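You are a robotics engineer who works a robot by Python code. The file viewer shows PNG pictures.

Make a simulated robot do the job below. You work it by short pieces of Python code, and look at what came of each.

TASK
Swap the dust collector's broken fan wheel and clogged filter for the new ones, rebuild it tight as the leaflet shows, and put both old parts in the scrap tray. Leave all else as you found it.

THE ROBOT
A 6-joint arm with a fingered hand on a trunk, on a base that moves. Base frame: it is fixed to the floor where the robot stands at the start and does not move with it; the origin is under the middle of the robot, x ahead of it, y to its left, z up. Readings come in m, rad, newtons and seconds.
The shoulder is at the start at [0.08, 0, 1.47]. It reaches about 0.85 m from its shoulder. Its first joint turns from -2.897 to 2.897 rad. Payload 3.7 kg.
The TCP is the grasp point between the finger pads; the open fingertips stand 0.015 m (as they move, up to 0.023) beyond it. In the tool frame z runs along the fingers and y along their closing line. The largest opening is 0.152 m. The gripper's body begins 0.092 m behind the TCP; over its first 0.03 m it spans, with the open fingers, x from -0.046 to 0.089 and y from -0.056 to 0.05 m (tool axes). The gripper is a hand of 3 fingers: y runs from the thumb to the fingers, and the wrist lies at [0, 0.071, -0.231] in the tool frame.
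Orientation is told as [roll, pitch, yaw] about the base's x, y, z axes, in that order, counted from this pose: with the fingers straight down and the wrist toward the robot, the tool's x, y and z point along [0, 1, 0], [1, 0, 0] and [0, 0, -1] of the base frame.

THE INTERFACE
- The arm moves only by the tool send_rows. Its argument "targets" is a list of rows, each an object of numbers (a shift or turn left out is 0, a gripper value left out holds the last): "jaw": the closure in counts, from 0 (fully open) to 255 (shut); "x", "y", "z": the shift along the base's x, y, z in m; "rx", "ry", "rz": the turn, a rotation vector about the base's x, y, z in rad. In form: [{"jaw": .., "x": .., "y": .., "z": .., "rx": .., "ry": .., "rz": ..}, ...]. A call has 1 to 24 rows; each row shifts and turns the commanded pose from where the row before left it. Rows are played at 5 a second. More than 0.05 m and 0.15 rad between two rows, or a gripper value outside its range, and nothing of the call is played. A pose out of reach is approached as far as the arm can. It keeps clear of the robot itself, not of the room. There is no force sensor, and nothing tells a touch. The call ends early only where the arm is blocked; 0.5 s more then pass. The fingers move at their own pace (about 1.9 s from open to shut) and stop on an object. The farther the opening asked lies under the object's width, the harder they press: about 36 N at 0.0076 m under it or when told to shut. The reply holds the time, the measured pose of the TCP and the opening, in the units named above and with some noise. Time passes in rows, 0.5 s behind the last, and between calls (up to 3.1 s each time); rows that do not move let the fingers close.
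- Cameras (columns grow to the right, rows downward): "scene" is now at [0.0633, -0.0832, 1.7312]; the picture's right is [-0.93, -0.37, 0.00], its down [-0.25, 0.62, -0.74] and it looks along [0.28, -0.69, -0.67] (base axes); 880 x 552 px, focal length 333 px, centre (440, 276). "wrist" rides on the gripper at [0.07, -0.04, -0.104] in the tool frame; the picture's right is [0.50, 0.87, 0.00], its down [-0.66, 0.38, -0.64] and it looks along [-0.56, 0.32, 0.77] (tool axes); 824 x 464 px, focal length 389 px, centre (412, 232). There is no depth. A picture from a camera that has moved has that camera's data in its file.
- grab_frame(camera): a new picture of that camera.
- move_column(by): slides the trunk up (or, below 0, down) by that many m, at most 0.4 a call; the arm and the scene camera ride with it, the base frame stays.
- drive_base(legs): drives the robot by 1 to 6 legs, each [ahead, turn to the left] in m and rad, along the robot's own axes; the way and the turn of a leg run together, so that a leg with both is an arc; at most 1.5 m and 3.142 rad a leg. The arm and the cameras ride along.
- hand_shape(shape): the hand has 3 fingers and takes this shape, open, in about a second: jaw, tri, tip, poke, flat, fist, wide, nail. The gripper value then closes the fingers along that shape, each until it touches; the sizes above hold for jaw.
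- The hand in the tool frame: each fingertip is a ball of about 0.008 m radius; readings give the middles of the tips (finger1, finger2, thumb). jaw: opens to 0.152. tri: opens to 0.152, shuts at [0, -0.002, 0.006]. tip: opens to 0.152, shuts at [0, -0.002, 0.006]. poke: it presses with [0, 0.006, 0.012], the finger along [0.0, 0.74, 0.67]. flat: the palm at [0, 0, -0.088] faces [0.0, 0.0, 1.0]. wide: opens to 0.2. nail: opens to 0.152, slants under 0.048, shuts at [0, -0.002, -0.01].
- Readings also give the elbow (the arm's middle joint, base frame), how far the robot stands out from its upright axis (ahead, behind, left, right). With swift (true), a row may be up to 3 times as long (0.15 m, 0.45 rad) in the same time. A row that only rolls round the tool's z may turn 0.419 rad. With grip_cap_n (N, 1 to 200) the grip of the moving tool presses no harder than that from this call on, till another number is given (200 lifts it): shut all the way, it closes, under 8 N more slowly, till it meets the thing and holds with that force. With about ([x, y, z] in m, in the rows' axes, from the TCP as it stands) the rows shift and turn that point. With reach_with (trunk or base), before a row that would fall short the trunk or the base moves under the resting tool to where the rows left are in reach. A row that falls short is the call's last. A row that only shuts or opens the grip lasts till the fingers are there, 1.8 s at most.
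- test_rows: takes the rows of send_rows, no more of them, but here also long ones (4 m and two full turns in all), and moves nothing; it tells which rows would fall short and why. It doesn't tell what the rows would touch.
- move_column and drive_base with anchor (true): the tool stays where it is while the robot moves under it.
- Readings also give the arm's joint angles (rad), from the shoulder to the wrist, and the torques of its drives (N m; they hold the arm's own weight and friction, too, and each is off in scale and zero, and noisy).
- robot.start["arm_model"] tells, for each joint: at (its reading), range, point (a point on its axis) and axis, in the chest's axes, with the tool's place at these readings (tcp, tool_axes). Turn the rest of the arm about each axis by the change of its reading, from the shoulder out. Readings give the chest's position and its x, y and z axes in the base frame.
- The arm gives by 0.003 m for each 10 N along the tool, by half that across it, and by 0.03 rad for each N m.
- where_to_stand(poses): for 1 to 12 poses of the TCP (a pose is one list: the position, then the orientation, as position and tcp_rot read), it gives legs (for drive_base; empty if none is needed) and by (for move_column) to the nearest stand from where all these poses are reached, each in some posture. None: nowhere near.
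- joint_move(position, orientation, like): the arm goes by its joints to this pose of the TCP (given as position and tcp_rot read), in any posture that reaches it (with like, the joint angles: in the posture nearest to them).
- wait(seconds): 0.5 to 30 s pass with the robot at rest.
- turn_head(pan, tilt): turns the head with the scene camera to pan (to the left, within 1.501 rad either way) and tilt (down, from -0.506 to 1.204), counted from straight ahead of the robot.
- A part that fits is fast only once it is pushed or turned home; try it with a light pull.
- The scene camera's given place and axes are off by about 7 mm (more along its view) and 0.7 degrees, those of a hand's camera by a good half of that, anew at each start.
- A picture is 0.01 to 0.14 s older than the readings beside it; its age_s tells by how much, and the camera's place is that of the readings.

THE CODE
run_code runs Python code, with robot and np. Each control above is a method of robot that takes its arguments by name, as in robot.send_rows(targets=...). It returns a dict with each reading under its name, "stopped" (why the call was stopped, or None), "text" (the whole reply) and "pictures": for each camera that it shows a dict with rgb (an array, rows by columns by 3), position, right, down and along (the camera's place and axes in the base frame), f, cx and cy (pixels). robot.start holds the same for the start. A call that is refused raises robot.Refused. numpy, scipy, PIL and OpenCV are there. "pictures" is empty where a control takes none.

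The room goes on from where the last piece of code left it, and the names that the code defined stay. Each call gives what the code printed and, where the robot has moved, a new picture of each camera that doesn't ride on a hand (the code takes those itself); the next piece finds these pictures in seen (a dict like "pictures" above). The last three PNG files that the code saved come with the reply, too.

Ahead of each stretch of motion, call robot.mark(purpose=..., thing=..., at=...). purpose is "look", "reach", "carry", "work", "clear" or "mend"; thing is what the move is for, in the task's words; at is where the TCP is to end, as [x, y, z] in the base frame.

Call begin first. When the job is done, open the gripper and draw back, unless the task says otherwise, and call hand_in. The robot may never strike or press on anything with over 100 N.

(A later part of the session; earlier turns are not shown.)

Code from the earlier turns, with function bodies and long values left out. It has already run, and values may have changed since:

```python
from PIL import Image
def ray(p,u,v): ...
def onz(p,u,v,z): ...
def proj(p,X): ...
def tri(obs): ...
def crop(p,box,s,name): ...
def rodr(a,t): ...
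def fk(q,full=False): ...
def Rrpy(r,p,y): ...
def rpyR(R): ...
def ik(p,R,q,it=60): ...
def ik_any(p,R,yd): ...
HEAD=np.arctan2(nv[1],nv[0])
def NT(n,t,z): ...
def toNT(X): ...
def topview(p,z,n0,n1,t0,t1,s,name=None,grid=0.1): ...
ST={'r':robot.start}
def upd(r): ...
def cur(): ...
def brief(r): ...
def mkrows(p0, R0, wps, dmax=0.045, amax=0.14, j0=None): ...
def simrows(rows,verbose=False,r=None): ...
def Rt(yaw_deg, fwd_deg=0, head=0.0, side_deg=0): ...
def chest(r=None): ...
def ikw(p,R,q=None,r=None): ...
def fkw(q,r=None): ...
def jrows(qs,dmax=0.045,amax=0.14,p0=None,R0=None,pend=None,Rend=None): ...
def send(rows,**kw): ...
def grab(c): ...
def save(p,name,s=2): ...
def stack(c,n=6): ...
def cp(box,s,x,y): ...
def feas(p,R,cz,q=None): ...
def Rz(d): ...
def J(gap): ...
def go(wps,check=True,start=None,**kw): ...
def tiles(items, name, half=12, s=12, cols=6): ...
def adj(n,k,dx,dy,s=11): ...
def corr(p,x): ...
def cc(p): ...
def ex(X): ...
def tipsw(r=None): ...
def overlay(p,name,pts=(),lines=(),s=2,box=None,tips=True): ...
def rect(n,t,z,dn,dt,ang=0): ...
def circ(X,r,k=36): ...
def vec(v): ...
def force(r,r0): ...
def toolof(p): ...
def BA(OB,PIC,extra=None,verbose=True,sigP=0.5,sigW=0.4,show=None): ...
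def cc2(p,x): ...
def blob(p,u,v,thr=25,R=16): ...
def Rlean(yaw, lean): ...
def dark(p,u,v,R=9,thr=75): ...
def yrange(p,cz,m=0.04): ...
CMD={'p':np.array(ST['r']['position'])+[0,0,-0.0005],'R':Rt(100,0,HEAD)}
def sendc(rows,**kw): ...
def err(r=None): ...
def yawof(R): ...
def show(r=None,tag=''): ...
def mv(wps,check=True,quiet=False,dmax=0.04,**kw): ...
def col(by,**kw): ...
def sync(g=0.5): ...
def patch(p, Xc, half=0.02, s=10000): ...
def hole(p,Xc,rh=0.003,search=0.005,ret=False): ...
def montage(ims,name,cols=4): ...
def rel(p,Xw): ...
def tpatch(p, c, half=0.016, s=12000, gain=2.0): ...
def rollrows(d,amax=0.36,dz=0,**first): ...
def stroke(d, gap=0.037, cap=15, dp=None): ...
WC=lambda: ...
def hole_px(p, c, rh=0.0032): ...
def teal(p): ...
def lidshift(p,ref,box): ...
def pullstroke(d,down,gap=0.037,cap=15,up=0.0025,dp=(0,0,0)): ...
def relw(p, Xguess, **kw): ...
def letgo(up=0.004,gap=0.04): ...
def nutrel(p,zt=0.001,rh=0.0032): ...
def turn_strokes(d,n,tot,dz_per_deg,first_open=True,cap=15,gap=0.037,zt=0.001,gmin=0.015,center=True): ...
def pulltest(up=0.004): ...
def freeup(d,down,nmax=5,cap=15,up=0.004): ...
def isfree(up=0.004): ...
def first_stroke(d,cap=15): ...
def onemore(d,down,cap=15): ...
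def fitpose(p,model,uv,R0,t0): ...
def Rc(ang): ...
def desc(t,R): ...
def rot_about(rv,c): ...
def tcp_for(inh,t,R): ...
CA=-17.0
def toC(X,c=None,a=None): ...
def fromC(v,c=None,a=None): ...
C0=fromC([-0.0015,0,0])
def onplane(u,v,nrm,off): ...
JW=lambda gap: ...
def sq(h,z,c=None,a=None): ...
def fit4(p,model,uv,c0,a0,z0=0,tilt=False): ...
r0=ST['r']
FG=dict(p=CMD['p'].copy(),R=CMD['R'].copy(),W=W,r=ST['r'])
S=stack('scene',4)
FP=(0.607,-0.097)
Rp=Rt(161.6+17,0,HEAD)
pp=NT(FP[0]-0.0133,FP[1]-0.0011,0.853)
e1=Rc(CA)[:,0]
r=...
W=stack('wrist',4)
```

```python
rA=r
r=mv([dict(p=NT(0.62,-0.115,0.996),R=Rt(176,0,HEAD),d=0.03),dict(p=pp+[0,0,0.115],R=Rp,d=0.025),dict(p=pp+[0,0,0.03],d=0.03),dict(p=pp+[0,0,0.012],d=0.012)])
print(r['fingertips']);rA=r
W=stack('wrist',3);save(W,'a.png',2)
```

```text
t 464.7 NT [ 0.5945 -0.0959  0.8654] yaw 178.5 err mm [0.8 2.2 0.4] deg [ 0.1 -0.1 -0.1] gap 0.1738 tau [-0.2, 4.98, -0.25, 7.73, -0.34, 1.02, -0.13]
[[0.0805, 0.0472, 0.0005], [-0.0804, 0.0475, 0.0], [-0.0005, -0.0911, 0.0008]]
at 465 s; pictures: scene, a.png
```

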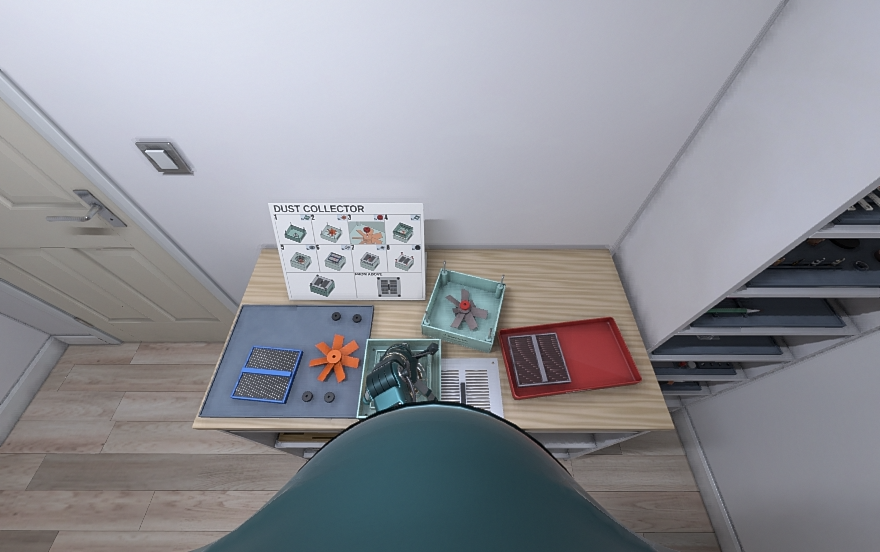

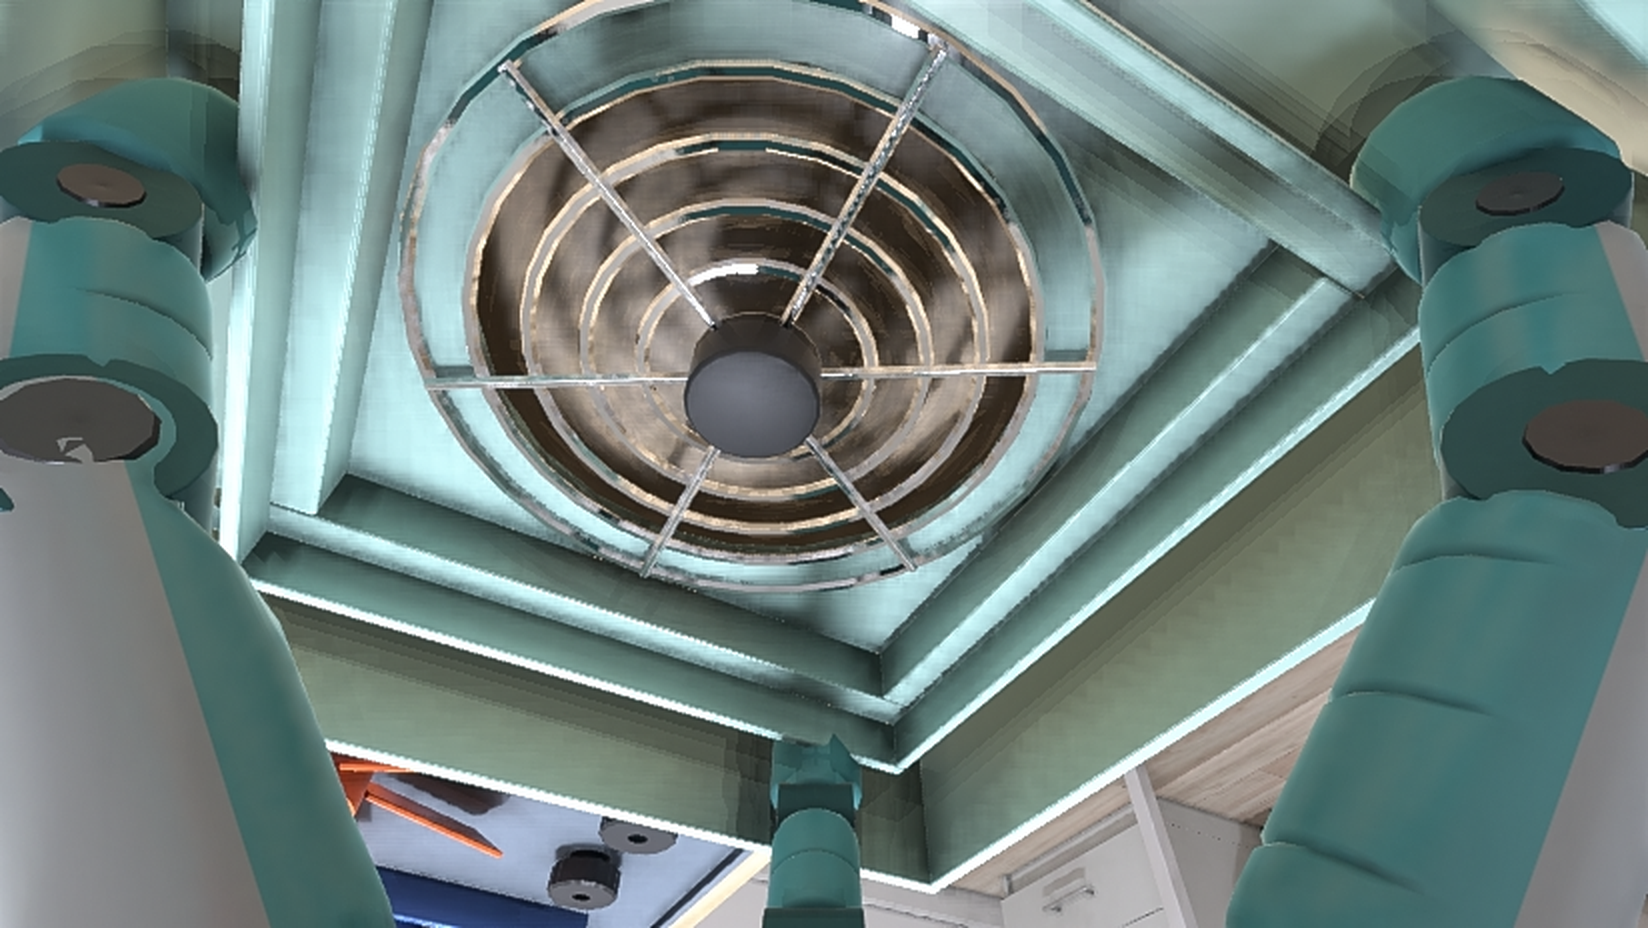

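```python
r=mv([dict(p=CMD['p']+[0,0,-0.008],d=0.004)]);print(force(r,rA).round(1),r['fingertips'])
for i in range(3):
    if force(r,rA)[2]<-2.5 or err()[0][2]>2: break
    r=mv([dict(p=CMD['p']+[0,0,-0.003])]);print(force(r,rA).round(1),r['fingertips'])
W=stack('wrist',3);save(W,'a.png',2)
S=stack('scene',6);crop(S,(330,240,560,430),6,'b.png')
```

```text
t 465.6 NT [ 0.5953 -0.0979  0.8572] yaw 178.3 err mm [1.6 0.2 0.2] deg [ 0.2 -0.3 -0.3] gap 0.1738 tau [-0.26, 4.53, -0.32, 7.18, -0.3, 0.99, -0.17]
[ 0.3 -0.1 -1.9] [[0.0805, 0.0472, 0.0005], [-0.0804, 0.0475, 0.0], [-0.0005, -0.0911, 0.0008]]
 t 466.3 NT [ 0.5941 -0.0968  0.8547] yaw 178.3 err mm [0.4 1.3 0.7] deg [-0.2 -0.4 -0.3] gap 0.1743 tau [-0.41, 4.32, -0.29, 5.84, -0.19, 0.68, -0.03]
[ 0.5  0.4 -6. ] [[0.0805, 0.0472, 0.0005], [-0.0804, 0.0475, 0.0], [-0.0005, -0.0911, 0.0008]]
at 466 s; pictures: scene, a.png, b.png
```

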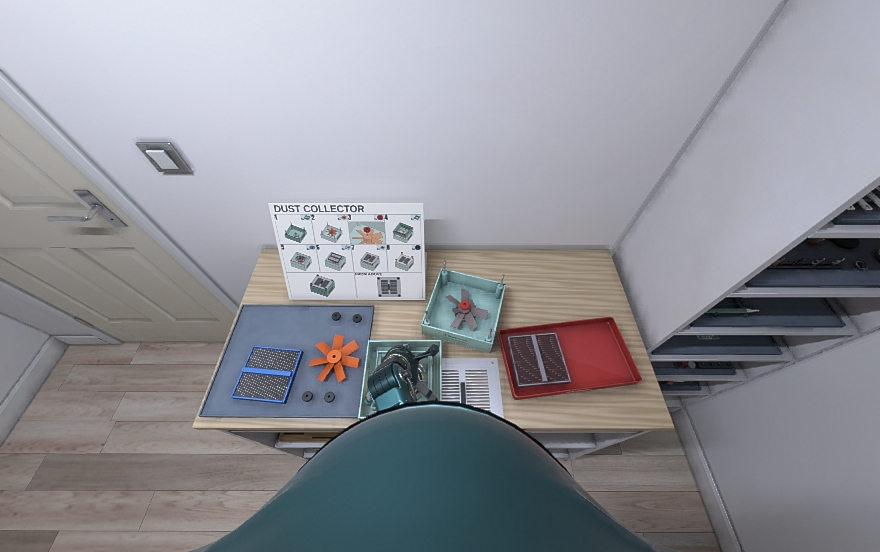

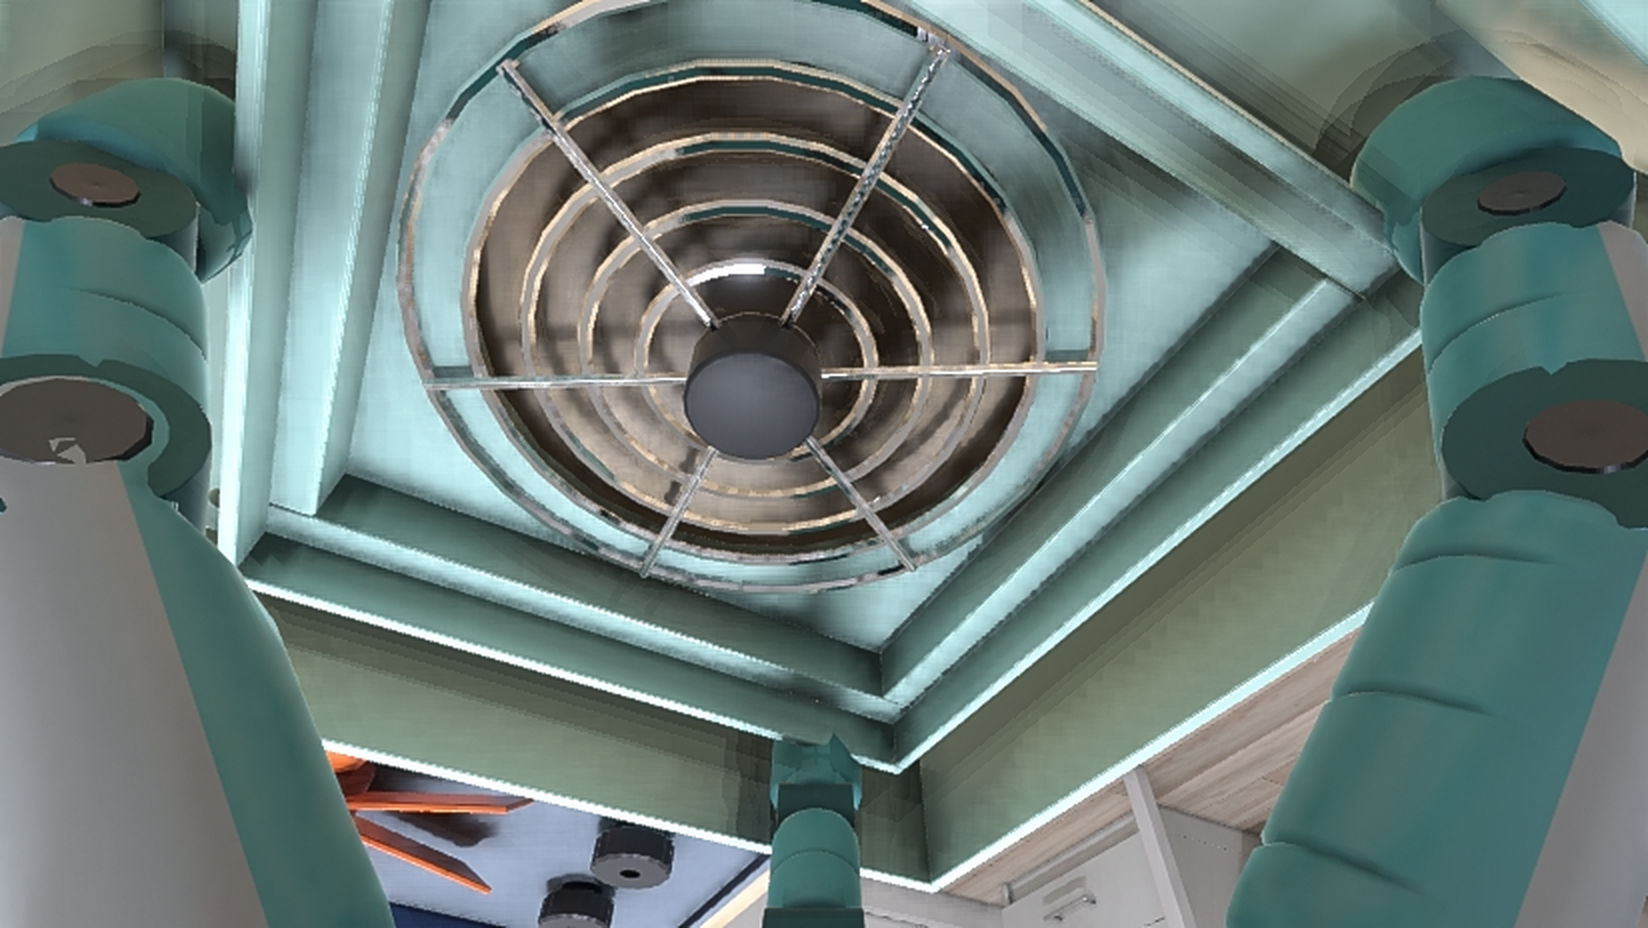

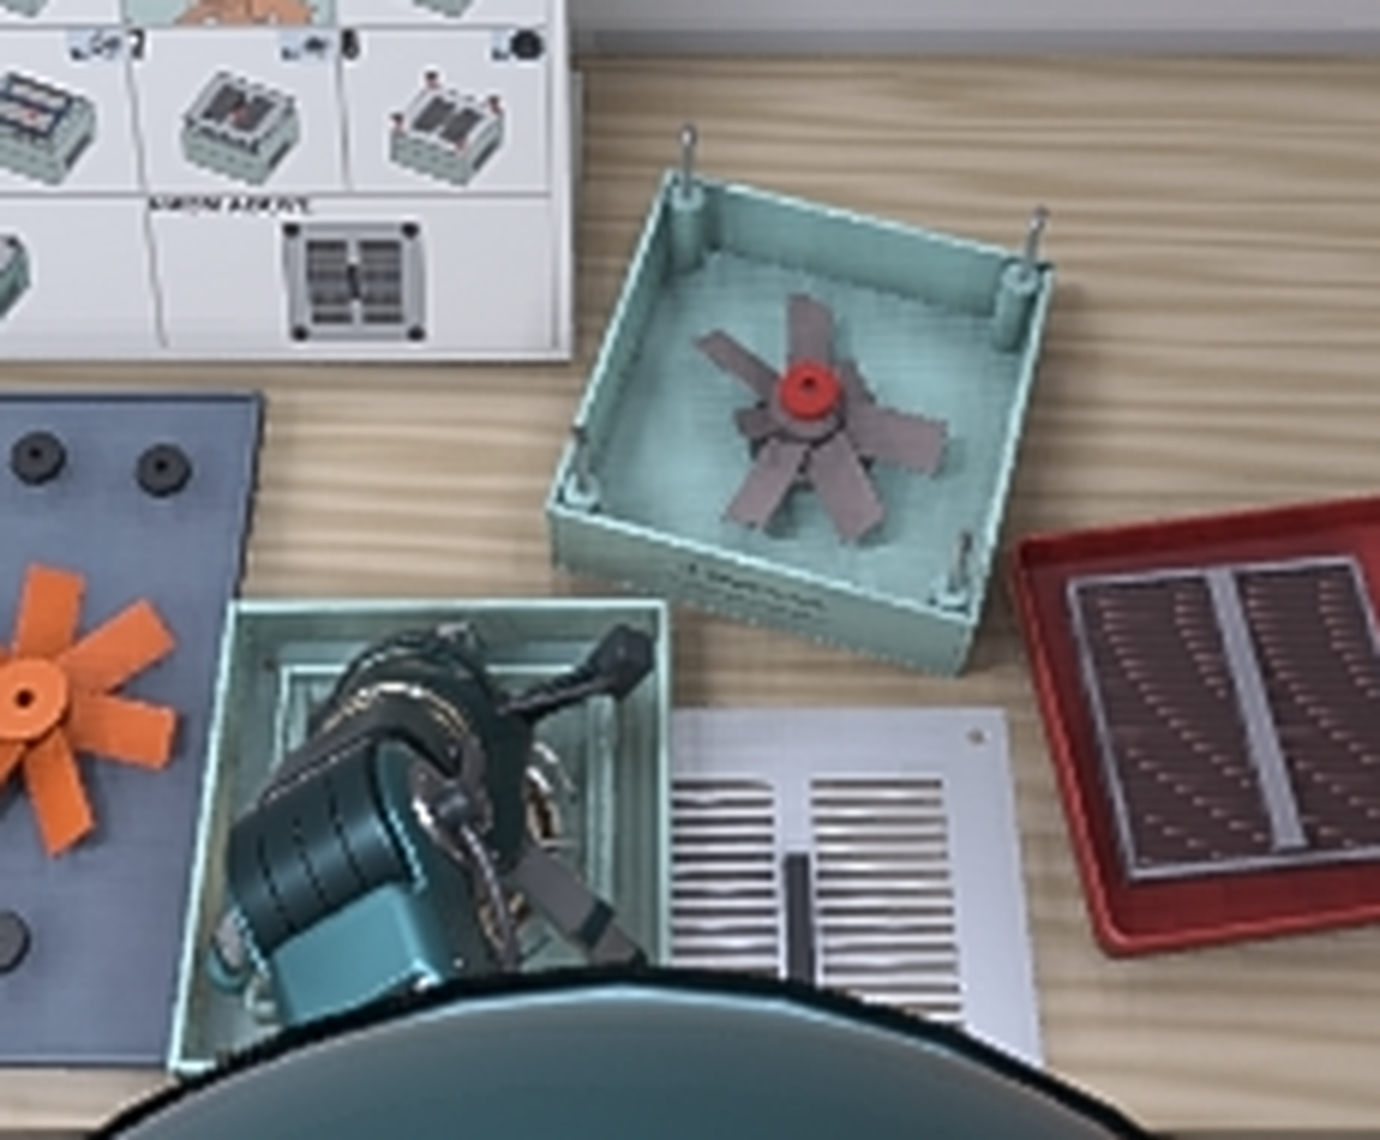

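```python
FPK=dict(p=CMD['p'].copy(),R=CMD['R'].copy(),W=W)
S_open=S
robot.mark(purpose='clear',thing='middle frame',at=[float(x) for x in CMD['p']+[0,0,0.05]])
r=sendc([dict(jaw=JW(0.1795)),dict()]);show(r);print(r['fingertips'],force(r,rA).round(1))
W=stack('wrist',3);save(W,'a.png',2);FPK['W_open']=W
for z in (0.88,0.89,0.895,0.9): print(z,toNT(onz(cc(S),464.67,304.0,z)).round(4))
print(toNT(C0))
```

```text
t 467.2 NT [ 0.5959 -0.0962  0.8521] yaw 178.3 err mm [ 2.2  1.9 -1.9] deg [-0.1 -0.3 -0.3] gap 0.1798 tau [0.64, 3.25, -0.21, 6.04, -0.16, 0.69, -0.25]
[[0.0833, 0.048, -0.0018], [-0.0834, 0.0481, -0.0006], [0.0001, -0.0949, -0.0014]] [-0.2 -0.5 -5. ]
0.88 [ 0.8194 -0.2612  0.88  ]
0.89 [ 0.8136 -0.2603  0.89  ]
0.895 [ 0.8107 -0.2599  0.895 ]
0.9 [ 0.8078 -0.2594  0.9   ]
[ 0.8093 -0.2622  0.    ]
at 467 s; pictures: scene, a.png
```

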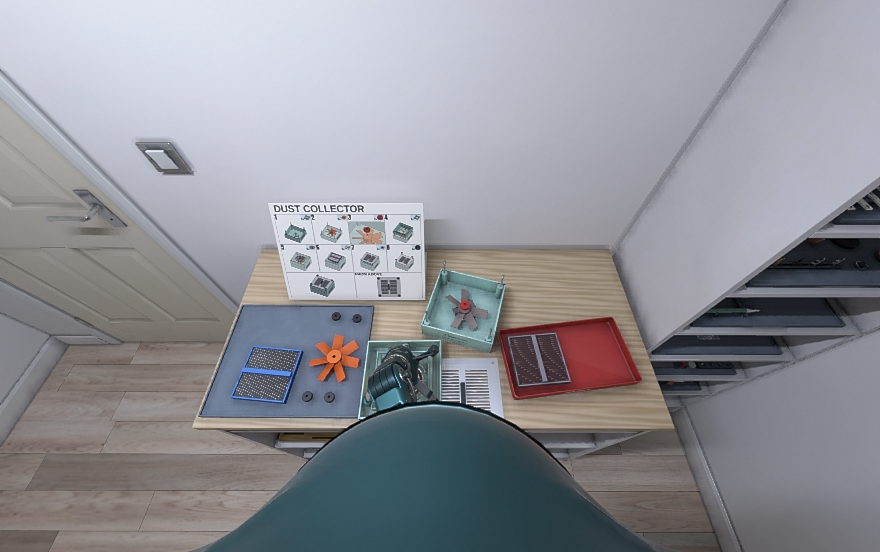

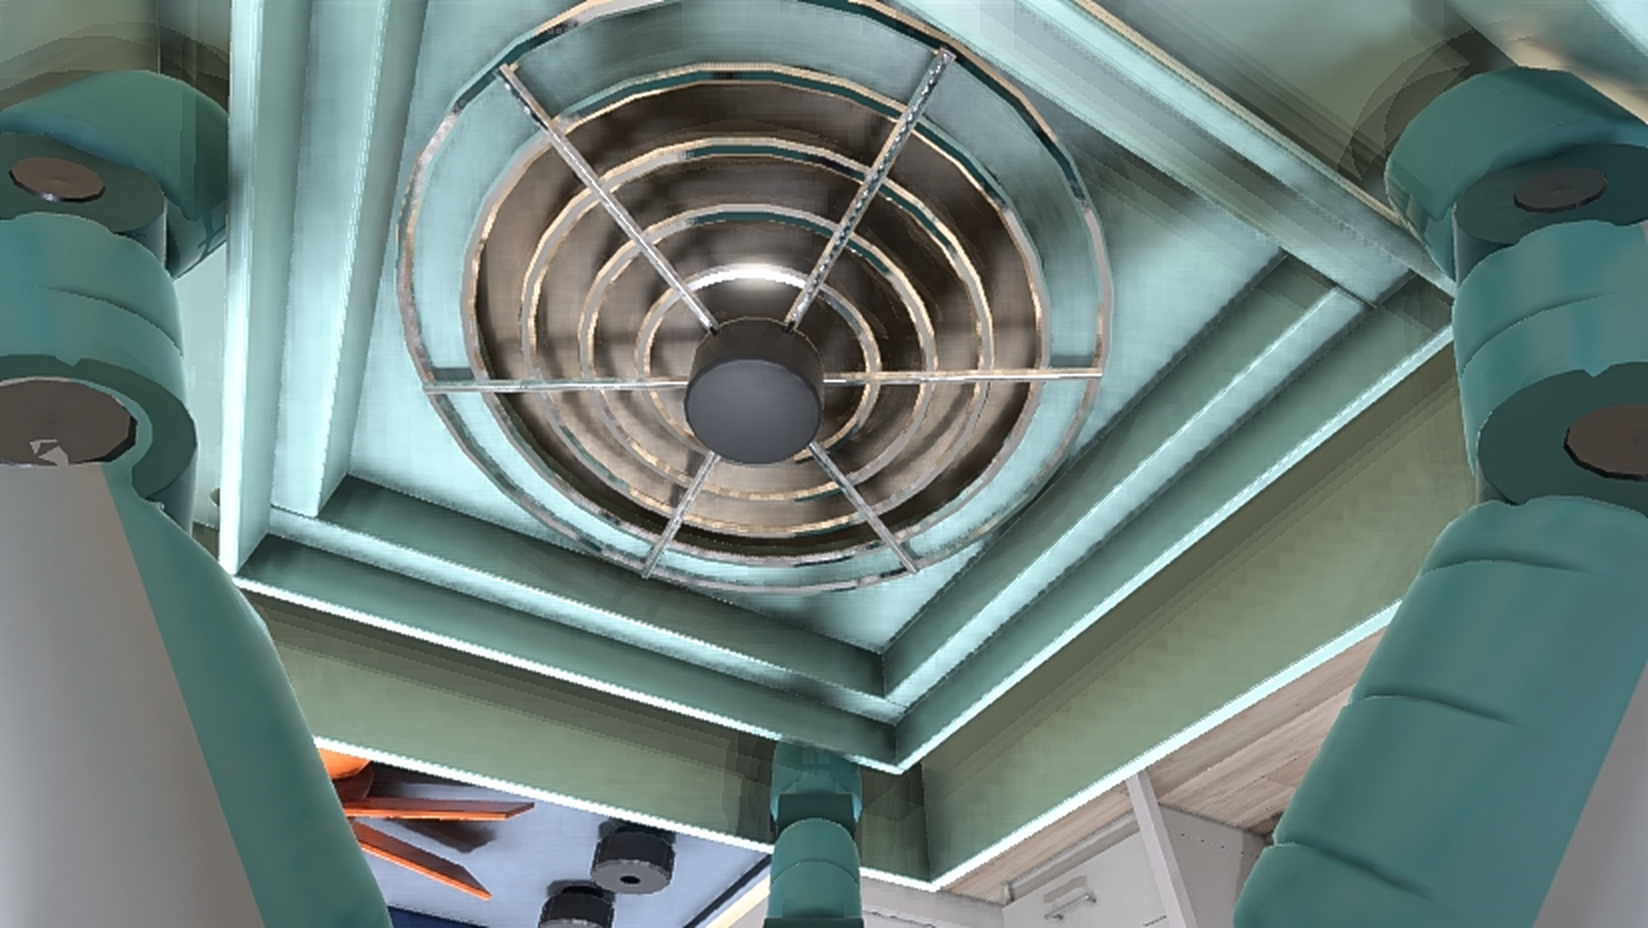

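```python
HN=NT(0.8095,-0.261,0.899)
for cz in (1.473,1.44,1.40,1.36,1.32,1.28): print(cz,yrange(HN,cz),yrange(HN+[0,0,0.09],cz), yrange(NT(0.76,-0.05,0.85),cz), yrange(NT(0.68,-0.605,0.875),cz), yrange(NT(0.668,0.094,0.862),cz), yrange(NT(0.668,0.094,0.99),cz))
crop(S,(340,215,400,250),20,'b.png')
```

```text
1.473 (93, 165, 72) (48, 162, 114) (120, 186, 66) None (123, 186, 63) (114, 186, 72)
1.44 (75, 162, 87) (57, 162, 105) (99, 186, 87) (90, 126, 36) (99, 186, 87) (126, 186, 60)
1.4 (54, 162, 108) (75, 162, 87) (75, 186, 111) (69, 123, 54) (66, 186, 120) (135, 186, 51)
1.36 (36, 162, 126) (87, 159, 72) (42, 186, 144) (51, 123, 72) (108, 186, 78) (147, 186, 39)
1.32 (72, 162, 90) (96, 159, 63) (93, 186, 93) (39, 123, 84) (123, 186, 63) (159, 186, 27)
1.28 (84, 159, 75) (108, 156, 48) (105, 186, 81) (27, 120, 93) (132, 186, 54) (177, 186, 9)
at 467 s; pictures: b.png
```

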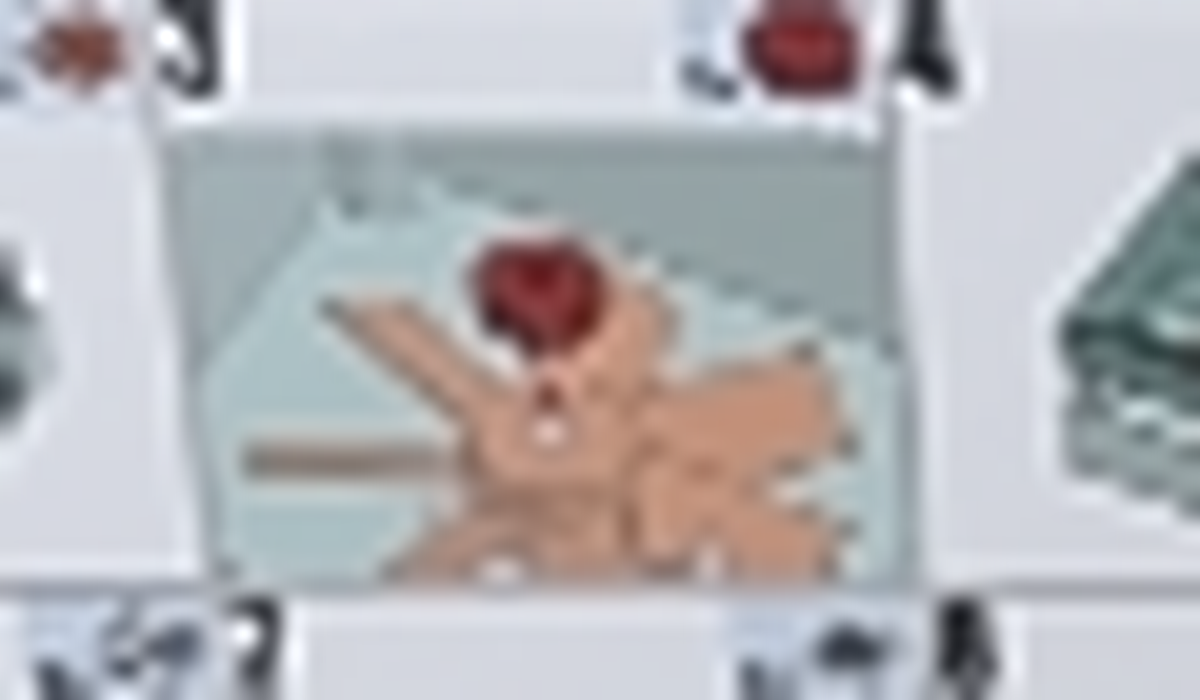

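```python
r=mv([dict(p=CMD['p']+[0,0,0.03],d=0.012),dict(p=CMD['p']+[0,0,0.07],d=0.03)])
W=stack('wrist',3);FPK['W_up']=W;FPK['p_up']=CMD['p'].copy()
robot.mark(purpose='reach',thing='red hub nut',at=[float(x) for x in HN])
r=upd(robot.hand_shape(shape='tri'));show(r)
print(yrange(NT(0.8095,-0.261,1.05),1.473))
r=mv([dict(p=NT(0.66,-0.15,1.02),R=Rt(145,0,HEAD),jaw=J(0.045)),dict(p=NT(0.8095,-0.261,1.05),R=Rt(66,0,HEAD))])
W1=stack('wrist',4);save(W1,'a.png',2)
```

```text
t 468.7 NT [ 0.5935 -0.0978  0.9229] yaw 178.4 err mm [-0.2  0.3 -1.1] deg [ 0.2 -0.3 -0.2] gap 0.1775 tau [-0.07, 4.57, -0.27, 5.91, -0.22, 0.67, -0.18]
 t 469.6 NT [ 0.5947 -0.0977  0.9238] yaw 178.4 err mm [ 1.   0.4 -0.2] deg [ 0.2 -0.3 -0.2] gap 0.1517 tau [0.03, 4.07, -0.37, 6.25, -0.22, 0.72, -0.2]
(72, 162, 90)
 t 473.0 NT [ 0.8105 -0.2615  1.051 ] yaw 65.9 err mm [ 1.  -0.5  1. ] deg [ 0.1  0.3 -0.1] gap 0.0442 tau [-0.2, 15.6, -0.13, 5.32, -0.54, 0.06, -0.24]
at 473 s; pictures: scene, a.png
```

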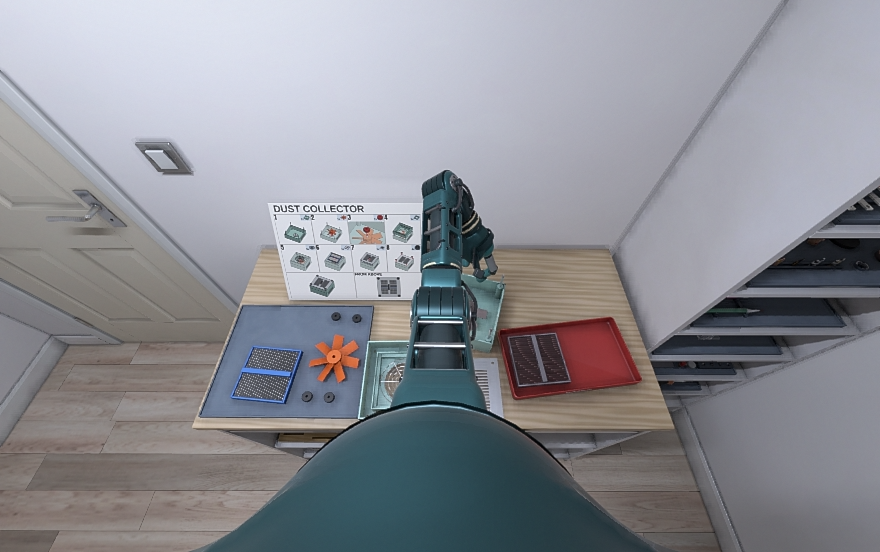

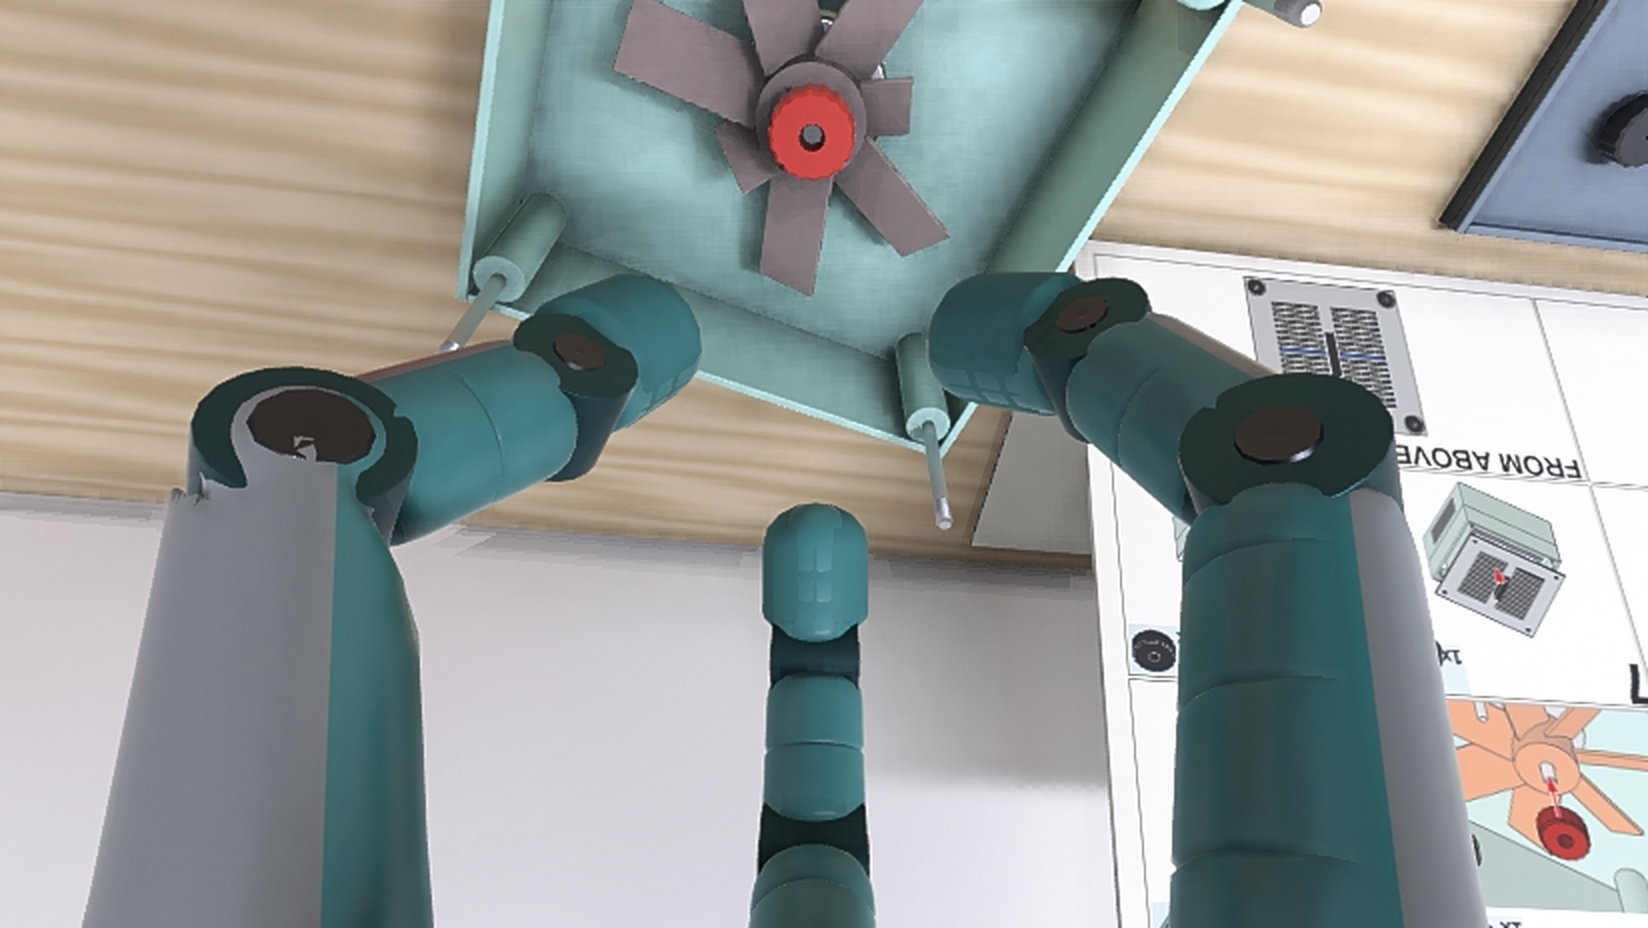

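```python
r=col(-0.113)
W2=stack('wrist',4);save(W2,'a.png',2)
print(ST['r']['fingertips'])
```

```text
col t 474.9 NT [ 0.8098 -0.2603  0.9382] yaw 66.1 err mm [0.3 0.7 1.2] deg [0.2 0.2 0.1] gap 0.0442 tau [-0.09, 15.45, -0.29, 5.11, -0.41, 0.23, -0.15]
chest 1.3616
[[0.0271, 0.0147, 0.0059], [-0.0262, 0.0146, 0.0056], [0.0002, -0.031, 0.0055]]
at 475 s; pictures: scene, a.png
```

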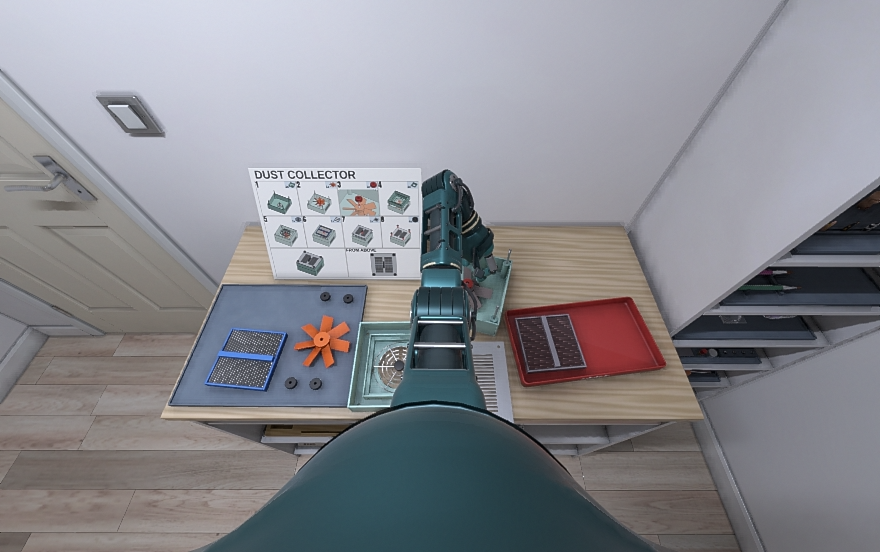

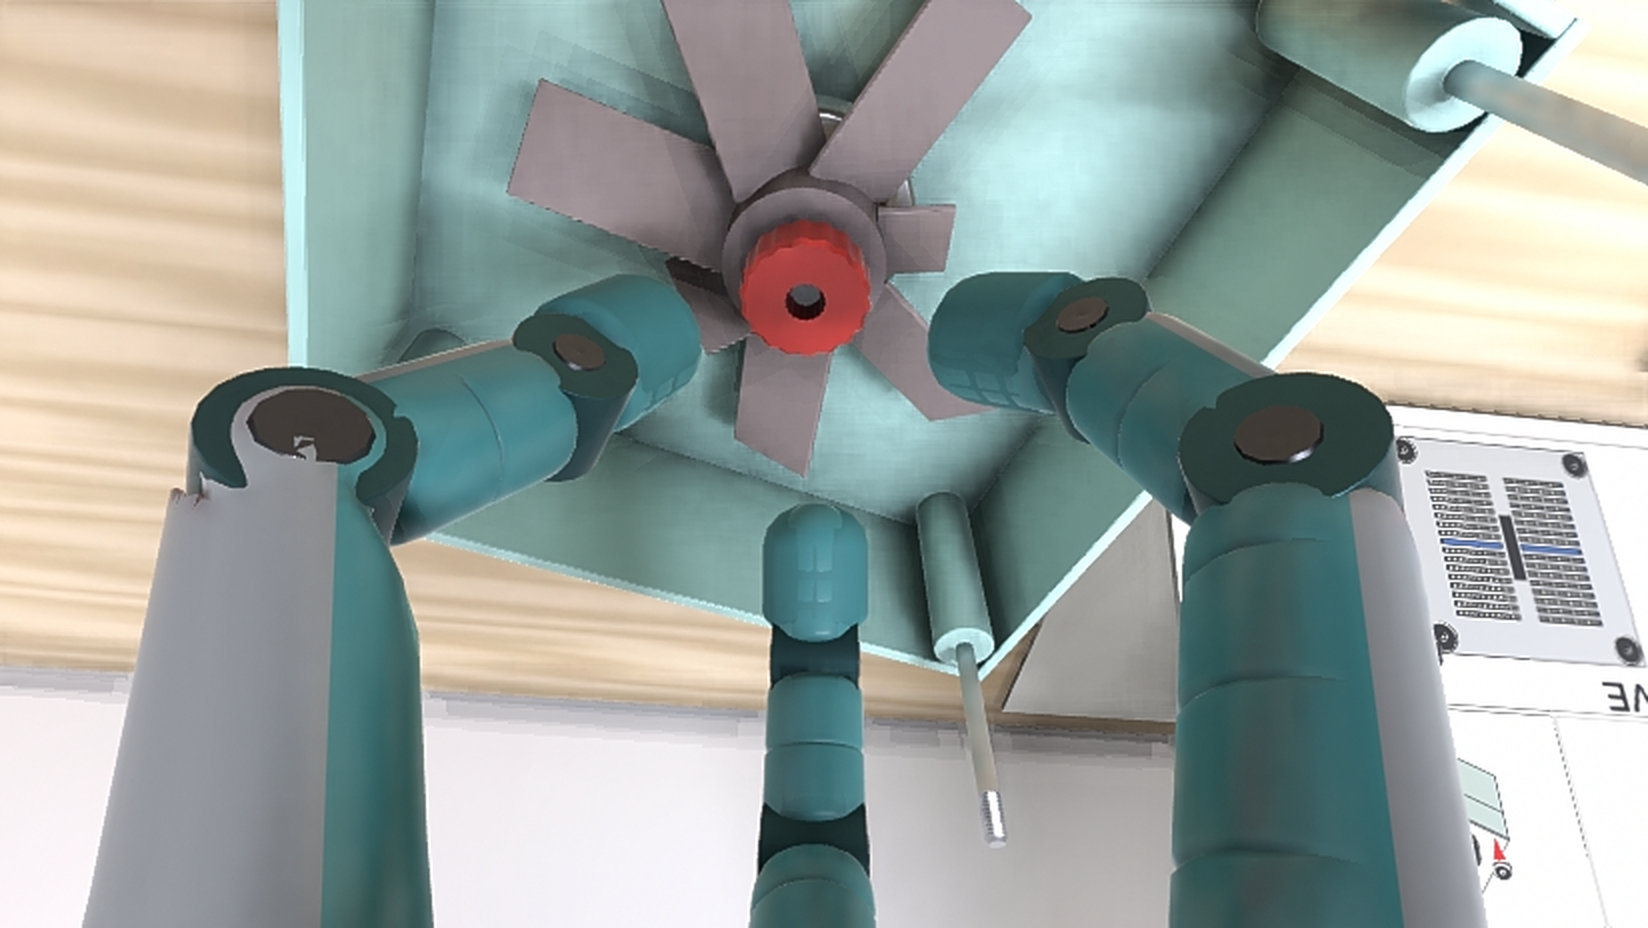

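```python
X=tri([(cc(W1),812.5/2,136/2),(cc(W2),805/2,301.5/2),(cc(S_open),464.67,304.0)])
print(X)
X=X[0] if isinstance(X,tuple) else X
print(toNT(X))
for z in (0.892,0.895,0.898):
    print(z,[toNT(onz(cc(p),u,v,z)).round(4) for p,u,v in ((W1,812.5/2,136/2),(W2,805/2,301.5/2),(S_open,464.67,304.0))])
Xn=onz(cc(W2),805/2,301.5/2,0.895)
overlay(W2,'a.png',lines=[circ(Xn,0.004),circ(Xn,0.014),circ(Xn-[0,0,0.013],0.019),circ(Xn-[0,0,0.013],0.014)],s=8,box=(340,70,470,200),tips=False)
overlay(W1,'b.png',lines=[circ(Xn,0.004),circ(Xn,0.014),circ(Xn-[0,0,0.013],0.019)],s=8,box=(340,0,470,130),tips=False)
```

```text
(array([ 0.6896, -0.502 ,  0.8908]), [array([0.7, 1.4]), array([3.3, 1.4]), array([0.7, 0.4])])
[ 0.8117 -0.2622  0.8908]
0.892 [array([ 0.8105, -0.2627,  0.892 ]), array([ 0.8105, -0.2637,  0.892 ]), array([ 0.8124, -0.2601,  0.892 ])]
0.895 [array([ 0.8096, -0.2628,  0.895 ]), array([ 0.8089, -0.2638,  0.895 ]), array([ 0.8107, -0.2599,  0.895 ])]
0.898 [array([ 0.8087, -0.2628,  0.898 ]), array([ 0.8073, -0.2639,  0.898 ]), array([ 0.809 , -0.2596,  0.898 ])]
at 475 s; pictures: a.png, b.png
```

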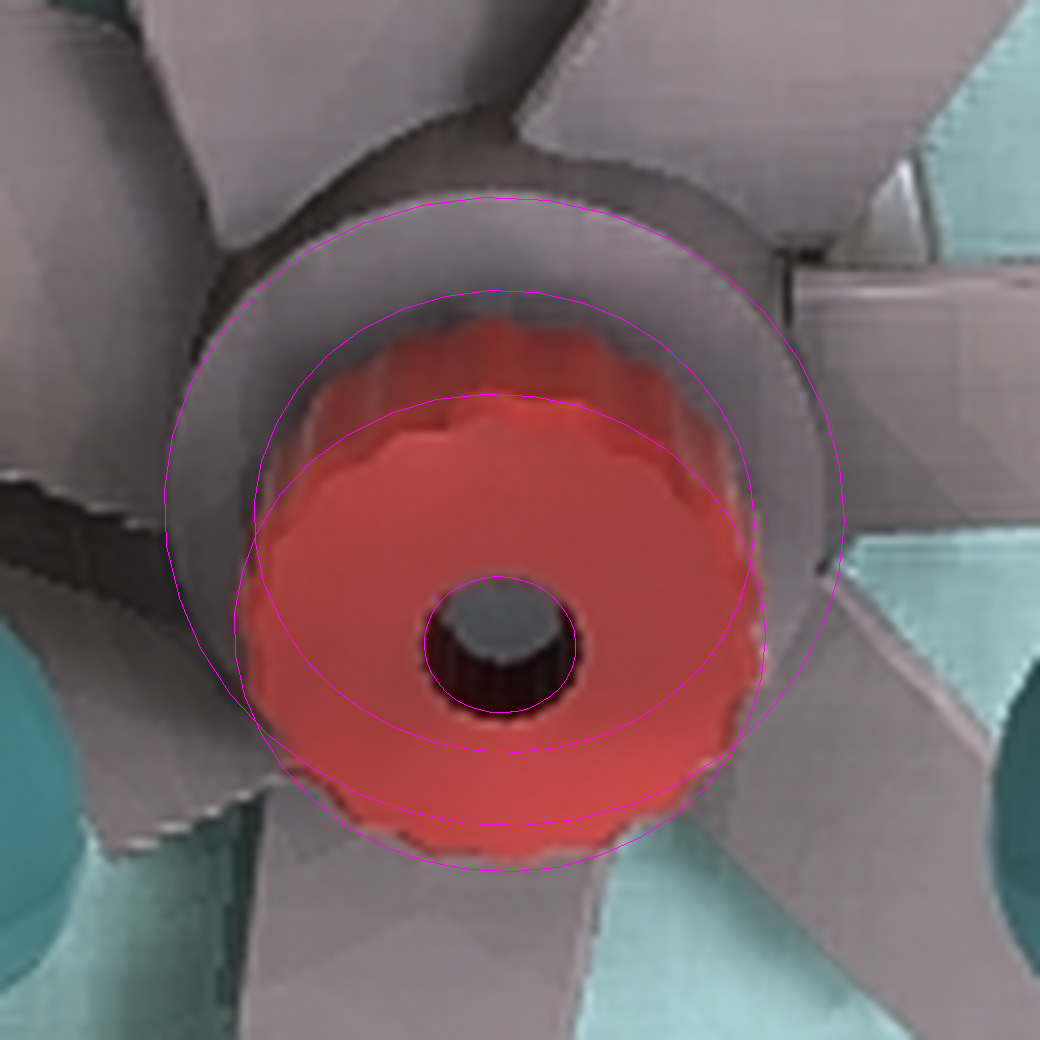

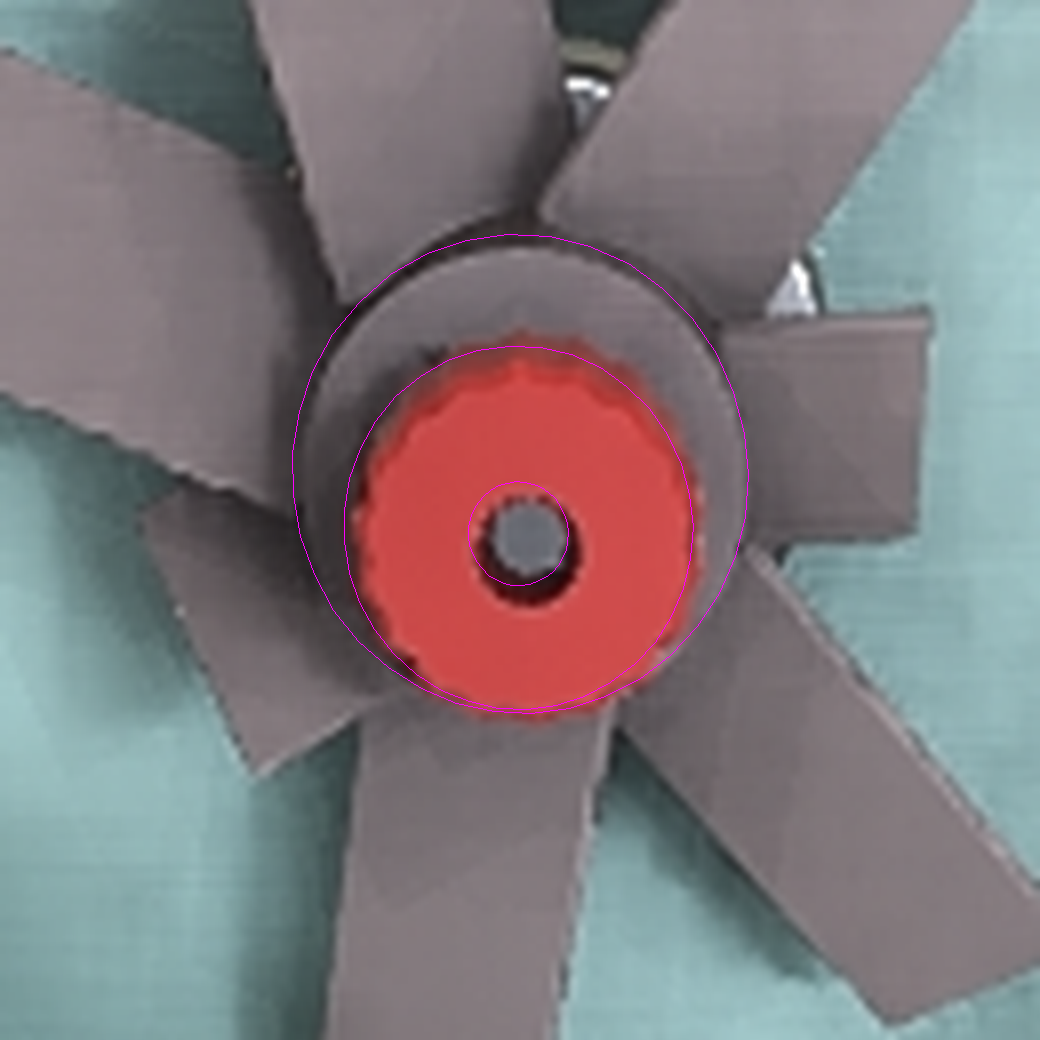

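```python
HN=NT(0.8098,-0.2632,0.8958)
print(yrange(HN,1.3616))
r=mv([dict(p=HN+[0,0,0.012],R=Rt(45,0,HEAD),jaw=J(0.040),d=0.012),dict(p=HN,R=Rt(42,0,HEAD),d=0.006)])
W3=stack('wrist',4);save(W3,'a.png',2)
dd,h=nutrel(W3,0.0026,0.004);print(toNT(dd)*1000,toNT(h))
print(tri([(cc(W1),812.5/2,136/2),(cc(W2),805/2,301.5/2),(cc(W3),*proj(cc(W3),h))]))
```

```text
(39, 162, 123)
1 [ 0.688 -0.502  0.918] [ 0.03  0.87  0.    0.77 -0.61 -2.01 -1.1 ] 0.0014
 t 476.2 NT [ 0.8107 -0.2635  0.8976] yaw 42.2 err mm [ 0.9 -0.3  1.8] deg [-0.   0.4  0.2] gap 0.0394 tau [0.24, 16.75, -0.26, 5.22, -0.32, -0.23, -0.2]
[-1.7596  0.0509 -2.6   ] [ 0.8085 -0.2634  0.8932]
(array([ 0.6881, -0.5028,  0.8913]), [array([-1.1, -0.4]), array([ 0.6, -0.8]), array([1.7, 1.2])])
at 476 s; pictures: scene, a.png
```

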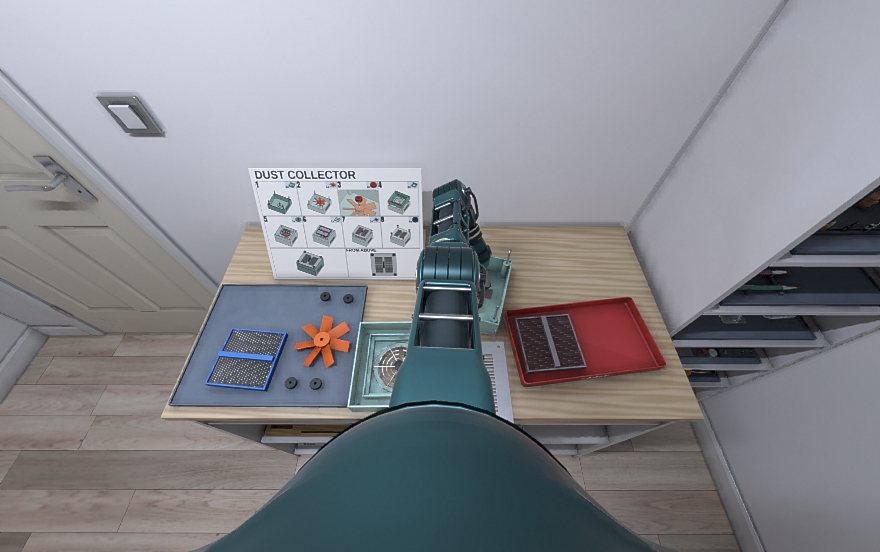

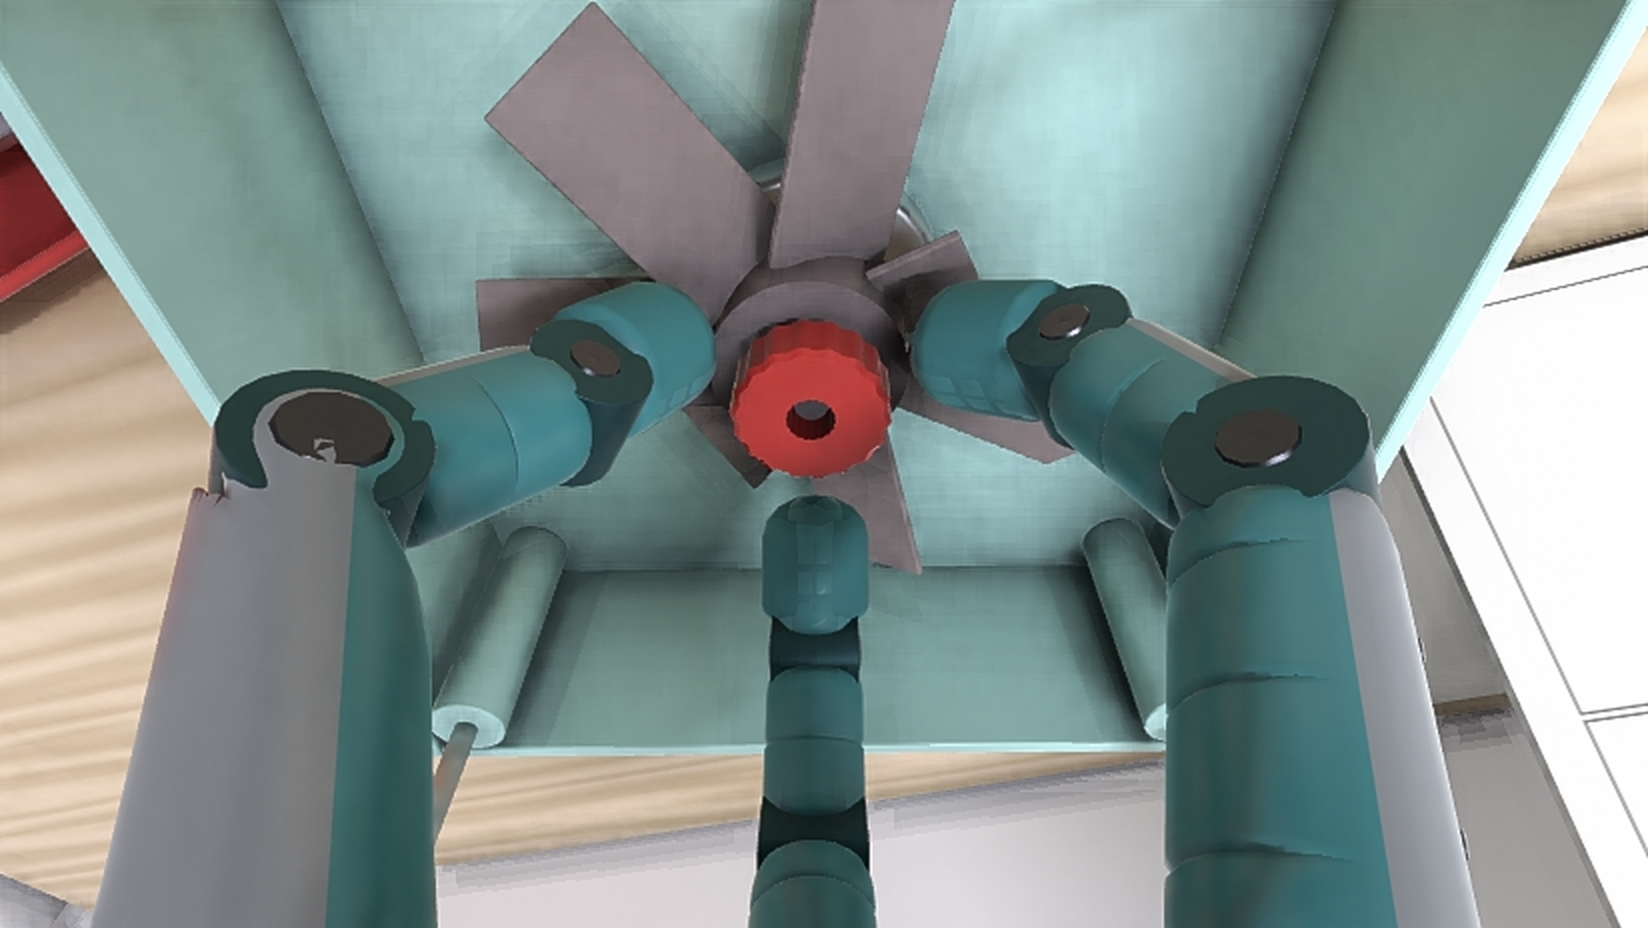

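```python
robot.mark(purpose='work',thing='red hub nut',at=[float(x) for x in HN])
rA=ST['r']
r=sendc([vec(NT(-0.0004,0,-0.0013)),dict(jaw=255),dict(),dict()],grip_cap_n=15);show(r)
Wa=stack('wrist',2)
r=sendc(rollrows(30,amax=0.12));show(r)
Wb=stack('wrist',2)
def tv_(p,c,half=0.075,s=4000):
    img,o=patch(p,c,half,s);return Image.fromarray(img)
c=NT(0.8095,-0.263,0.892)
montage([tv_(Wa,c,0.02,15000),tv_(Wb,c,0.02,15000),tv_(Wa,c-[0,0,0.02]),tv_(Wb,c-[0,0,0.02])],'a.png',cols=2)
save(Wb,'b.png',2)
```

```text
t 477.9 NT [ 0.8095 -0.2645  0.8955] yaw 42.2 err mm [ 0.1 -1.3  1. ] deg [0.1 0.4 0.2] gap 0.0219 tau [-0.04, 17.85, -0.32, 4.91, -0.41, -0.19, -0.17]
 t 479.3 NT [ 0.8099 -0.2636  0.8951] yaw 71.8 err mm [ 0.5 -0.4  0.6] deg [-0.2  0.4 -0.2] gap 0.0217 tau [-0.02, 15.26, -0.17, 5.74, -0.66, 0.12, -0.29]
at 479 s; pictures: scene, a.png, b.png
```

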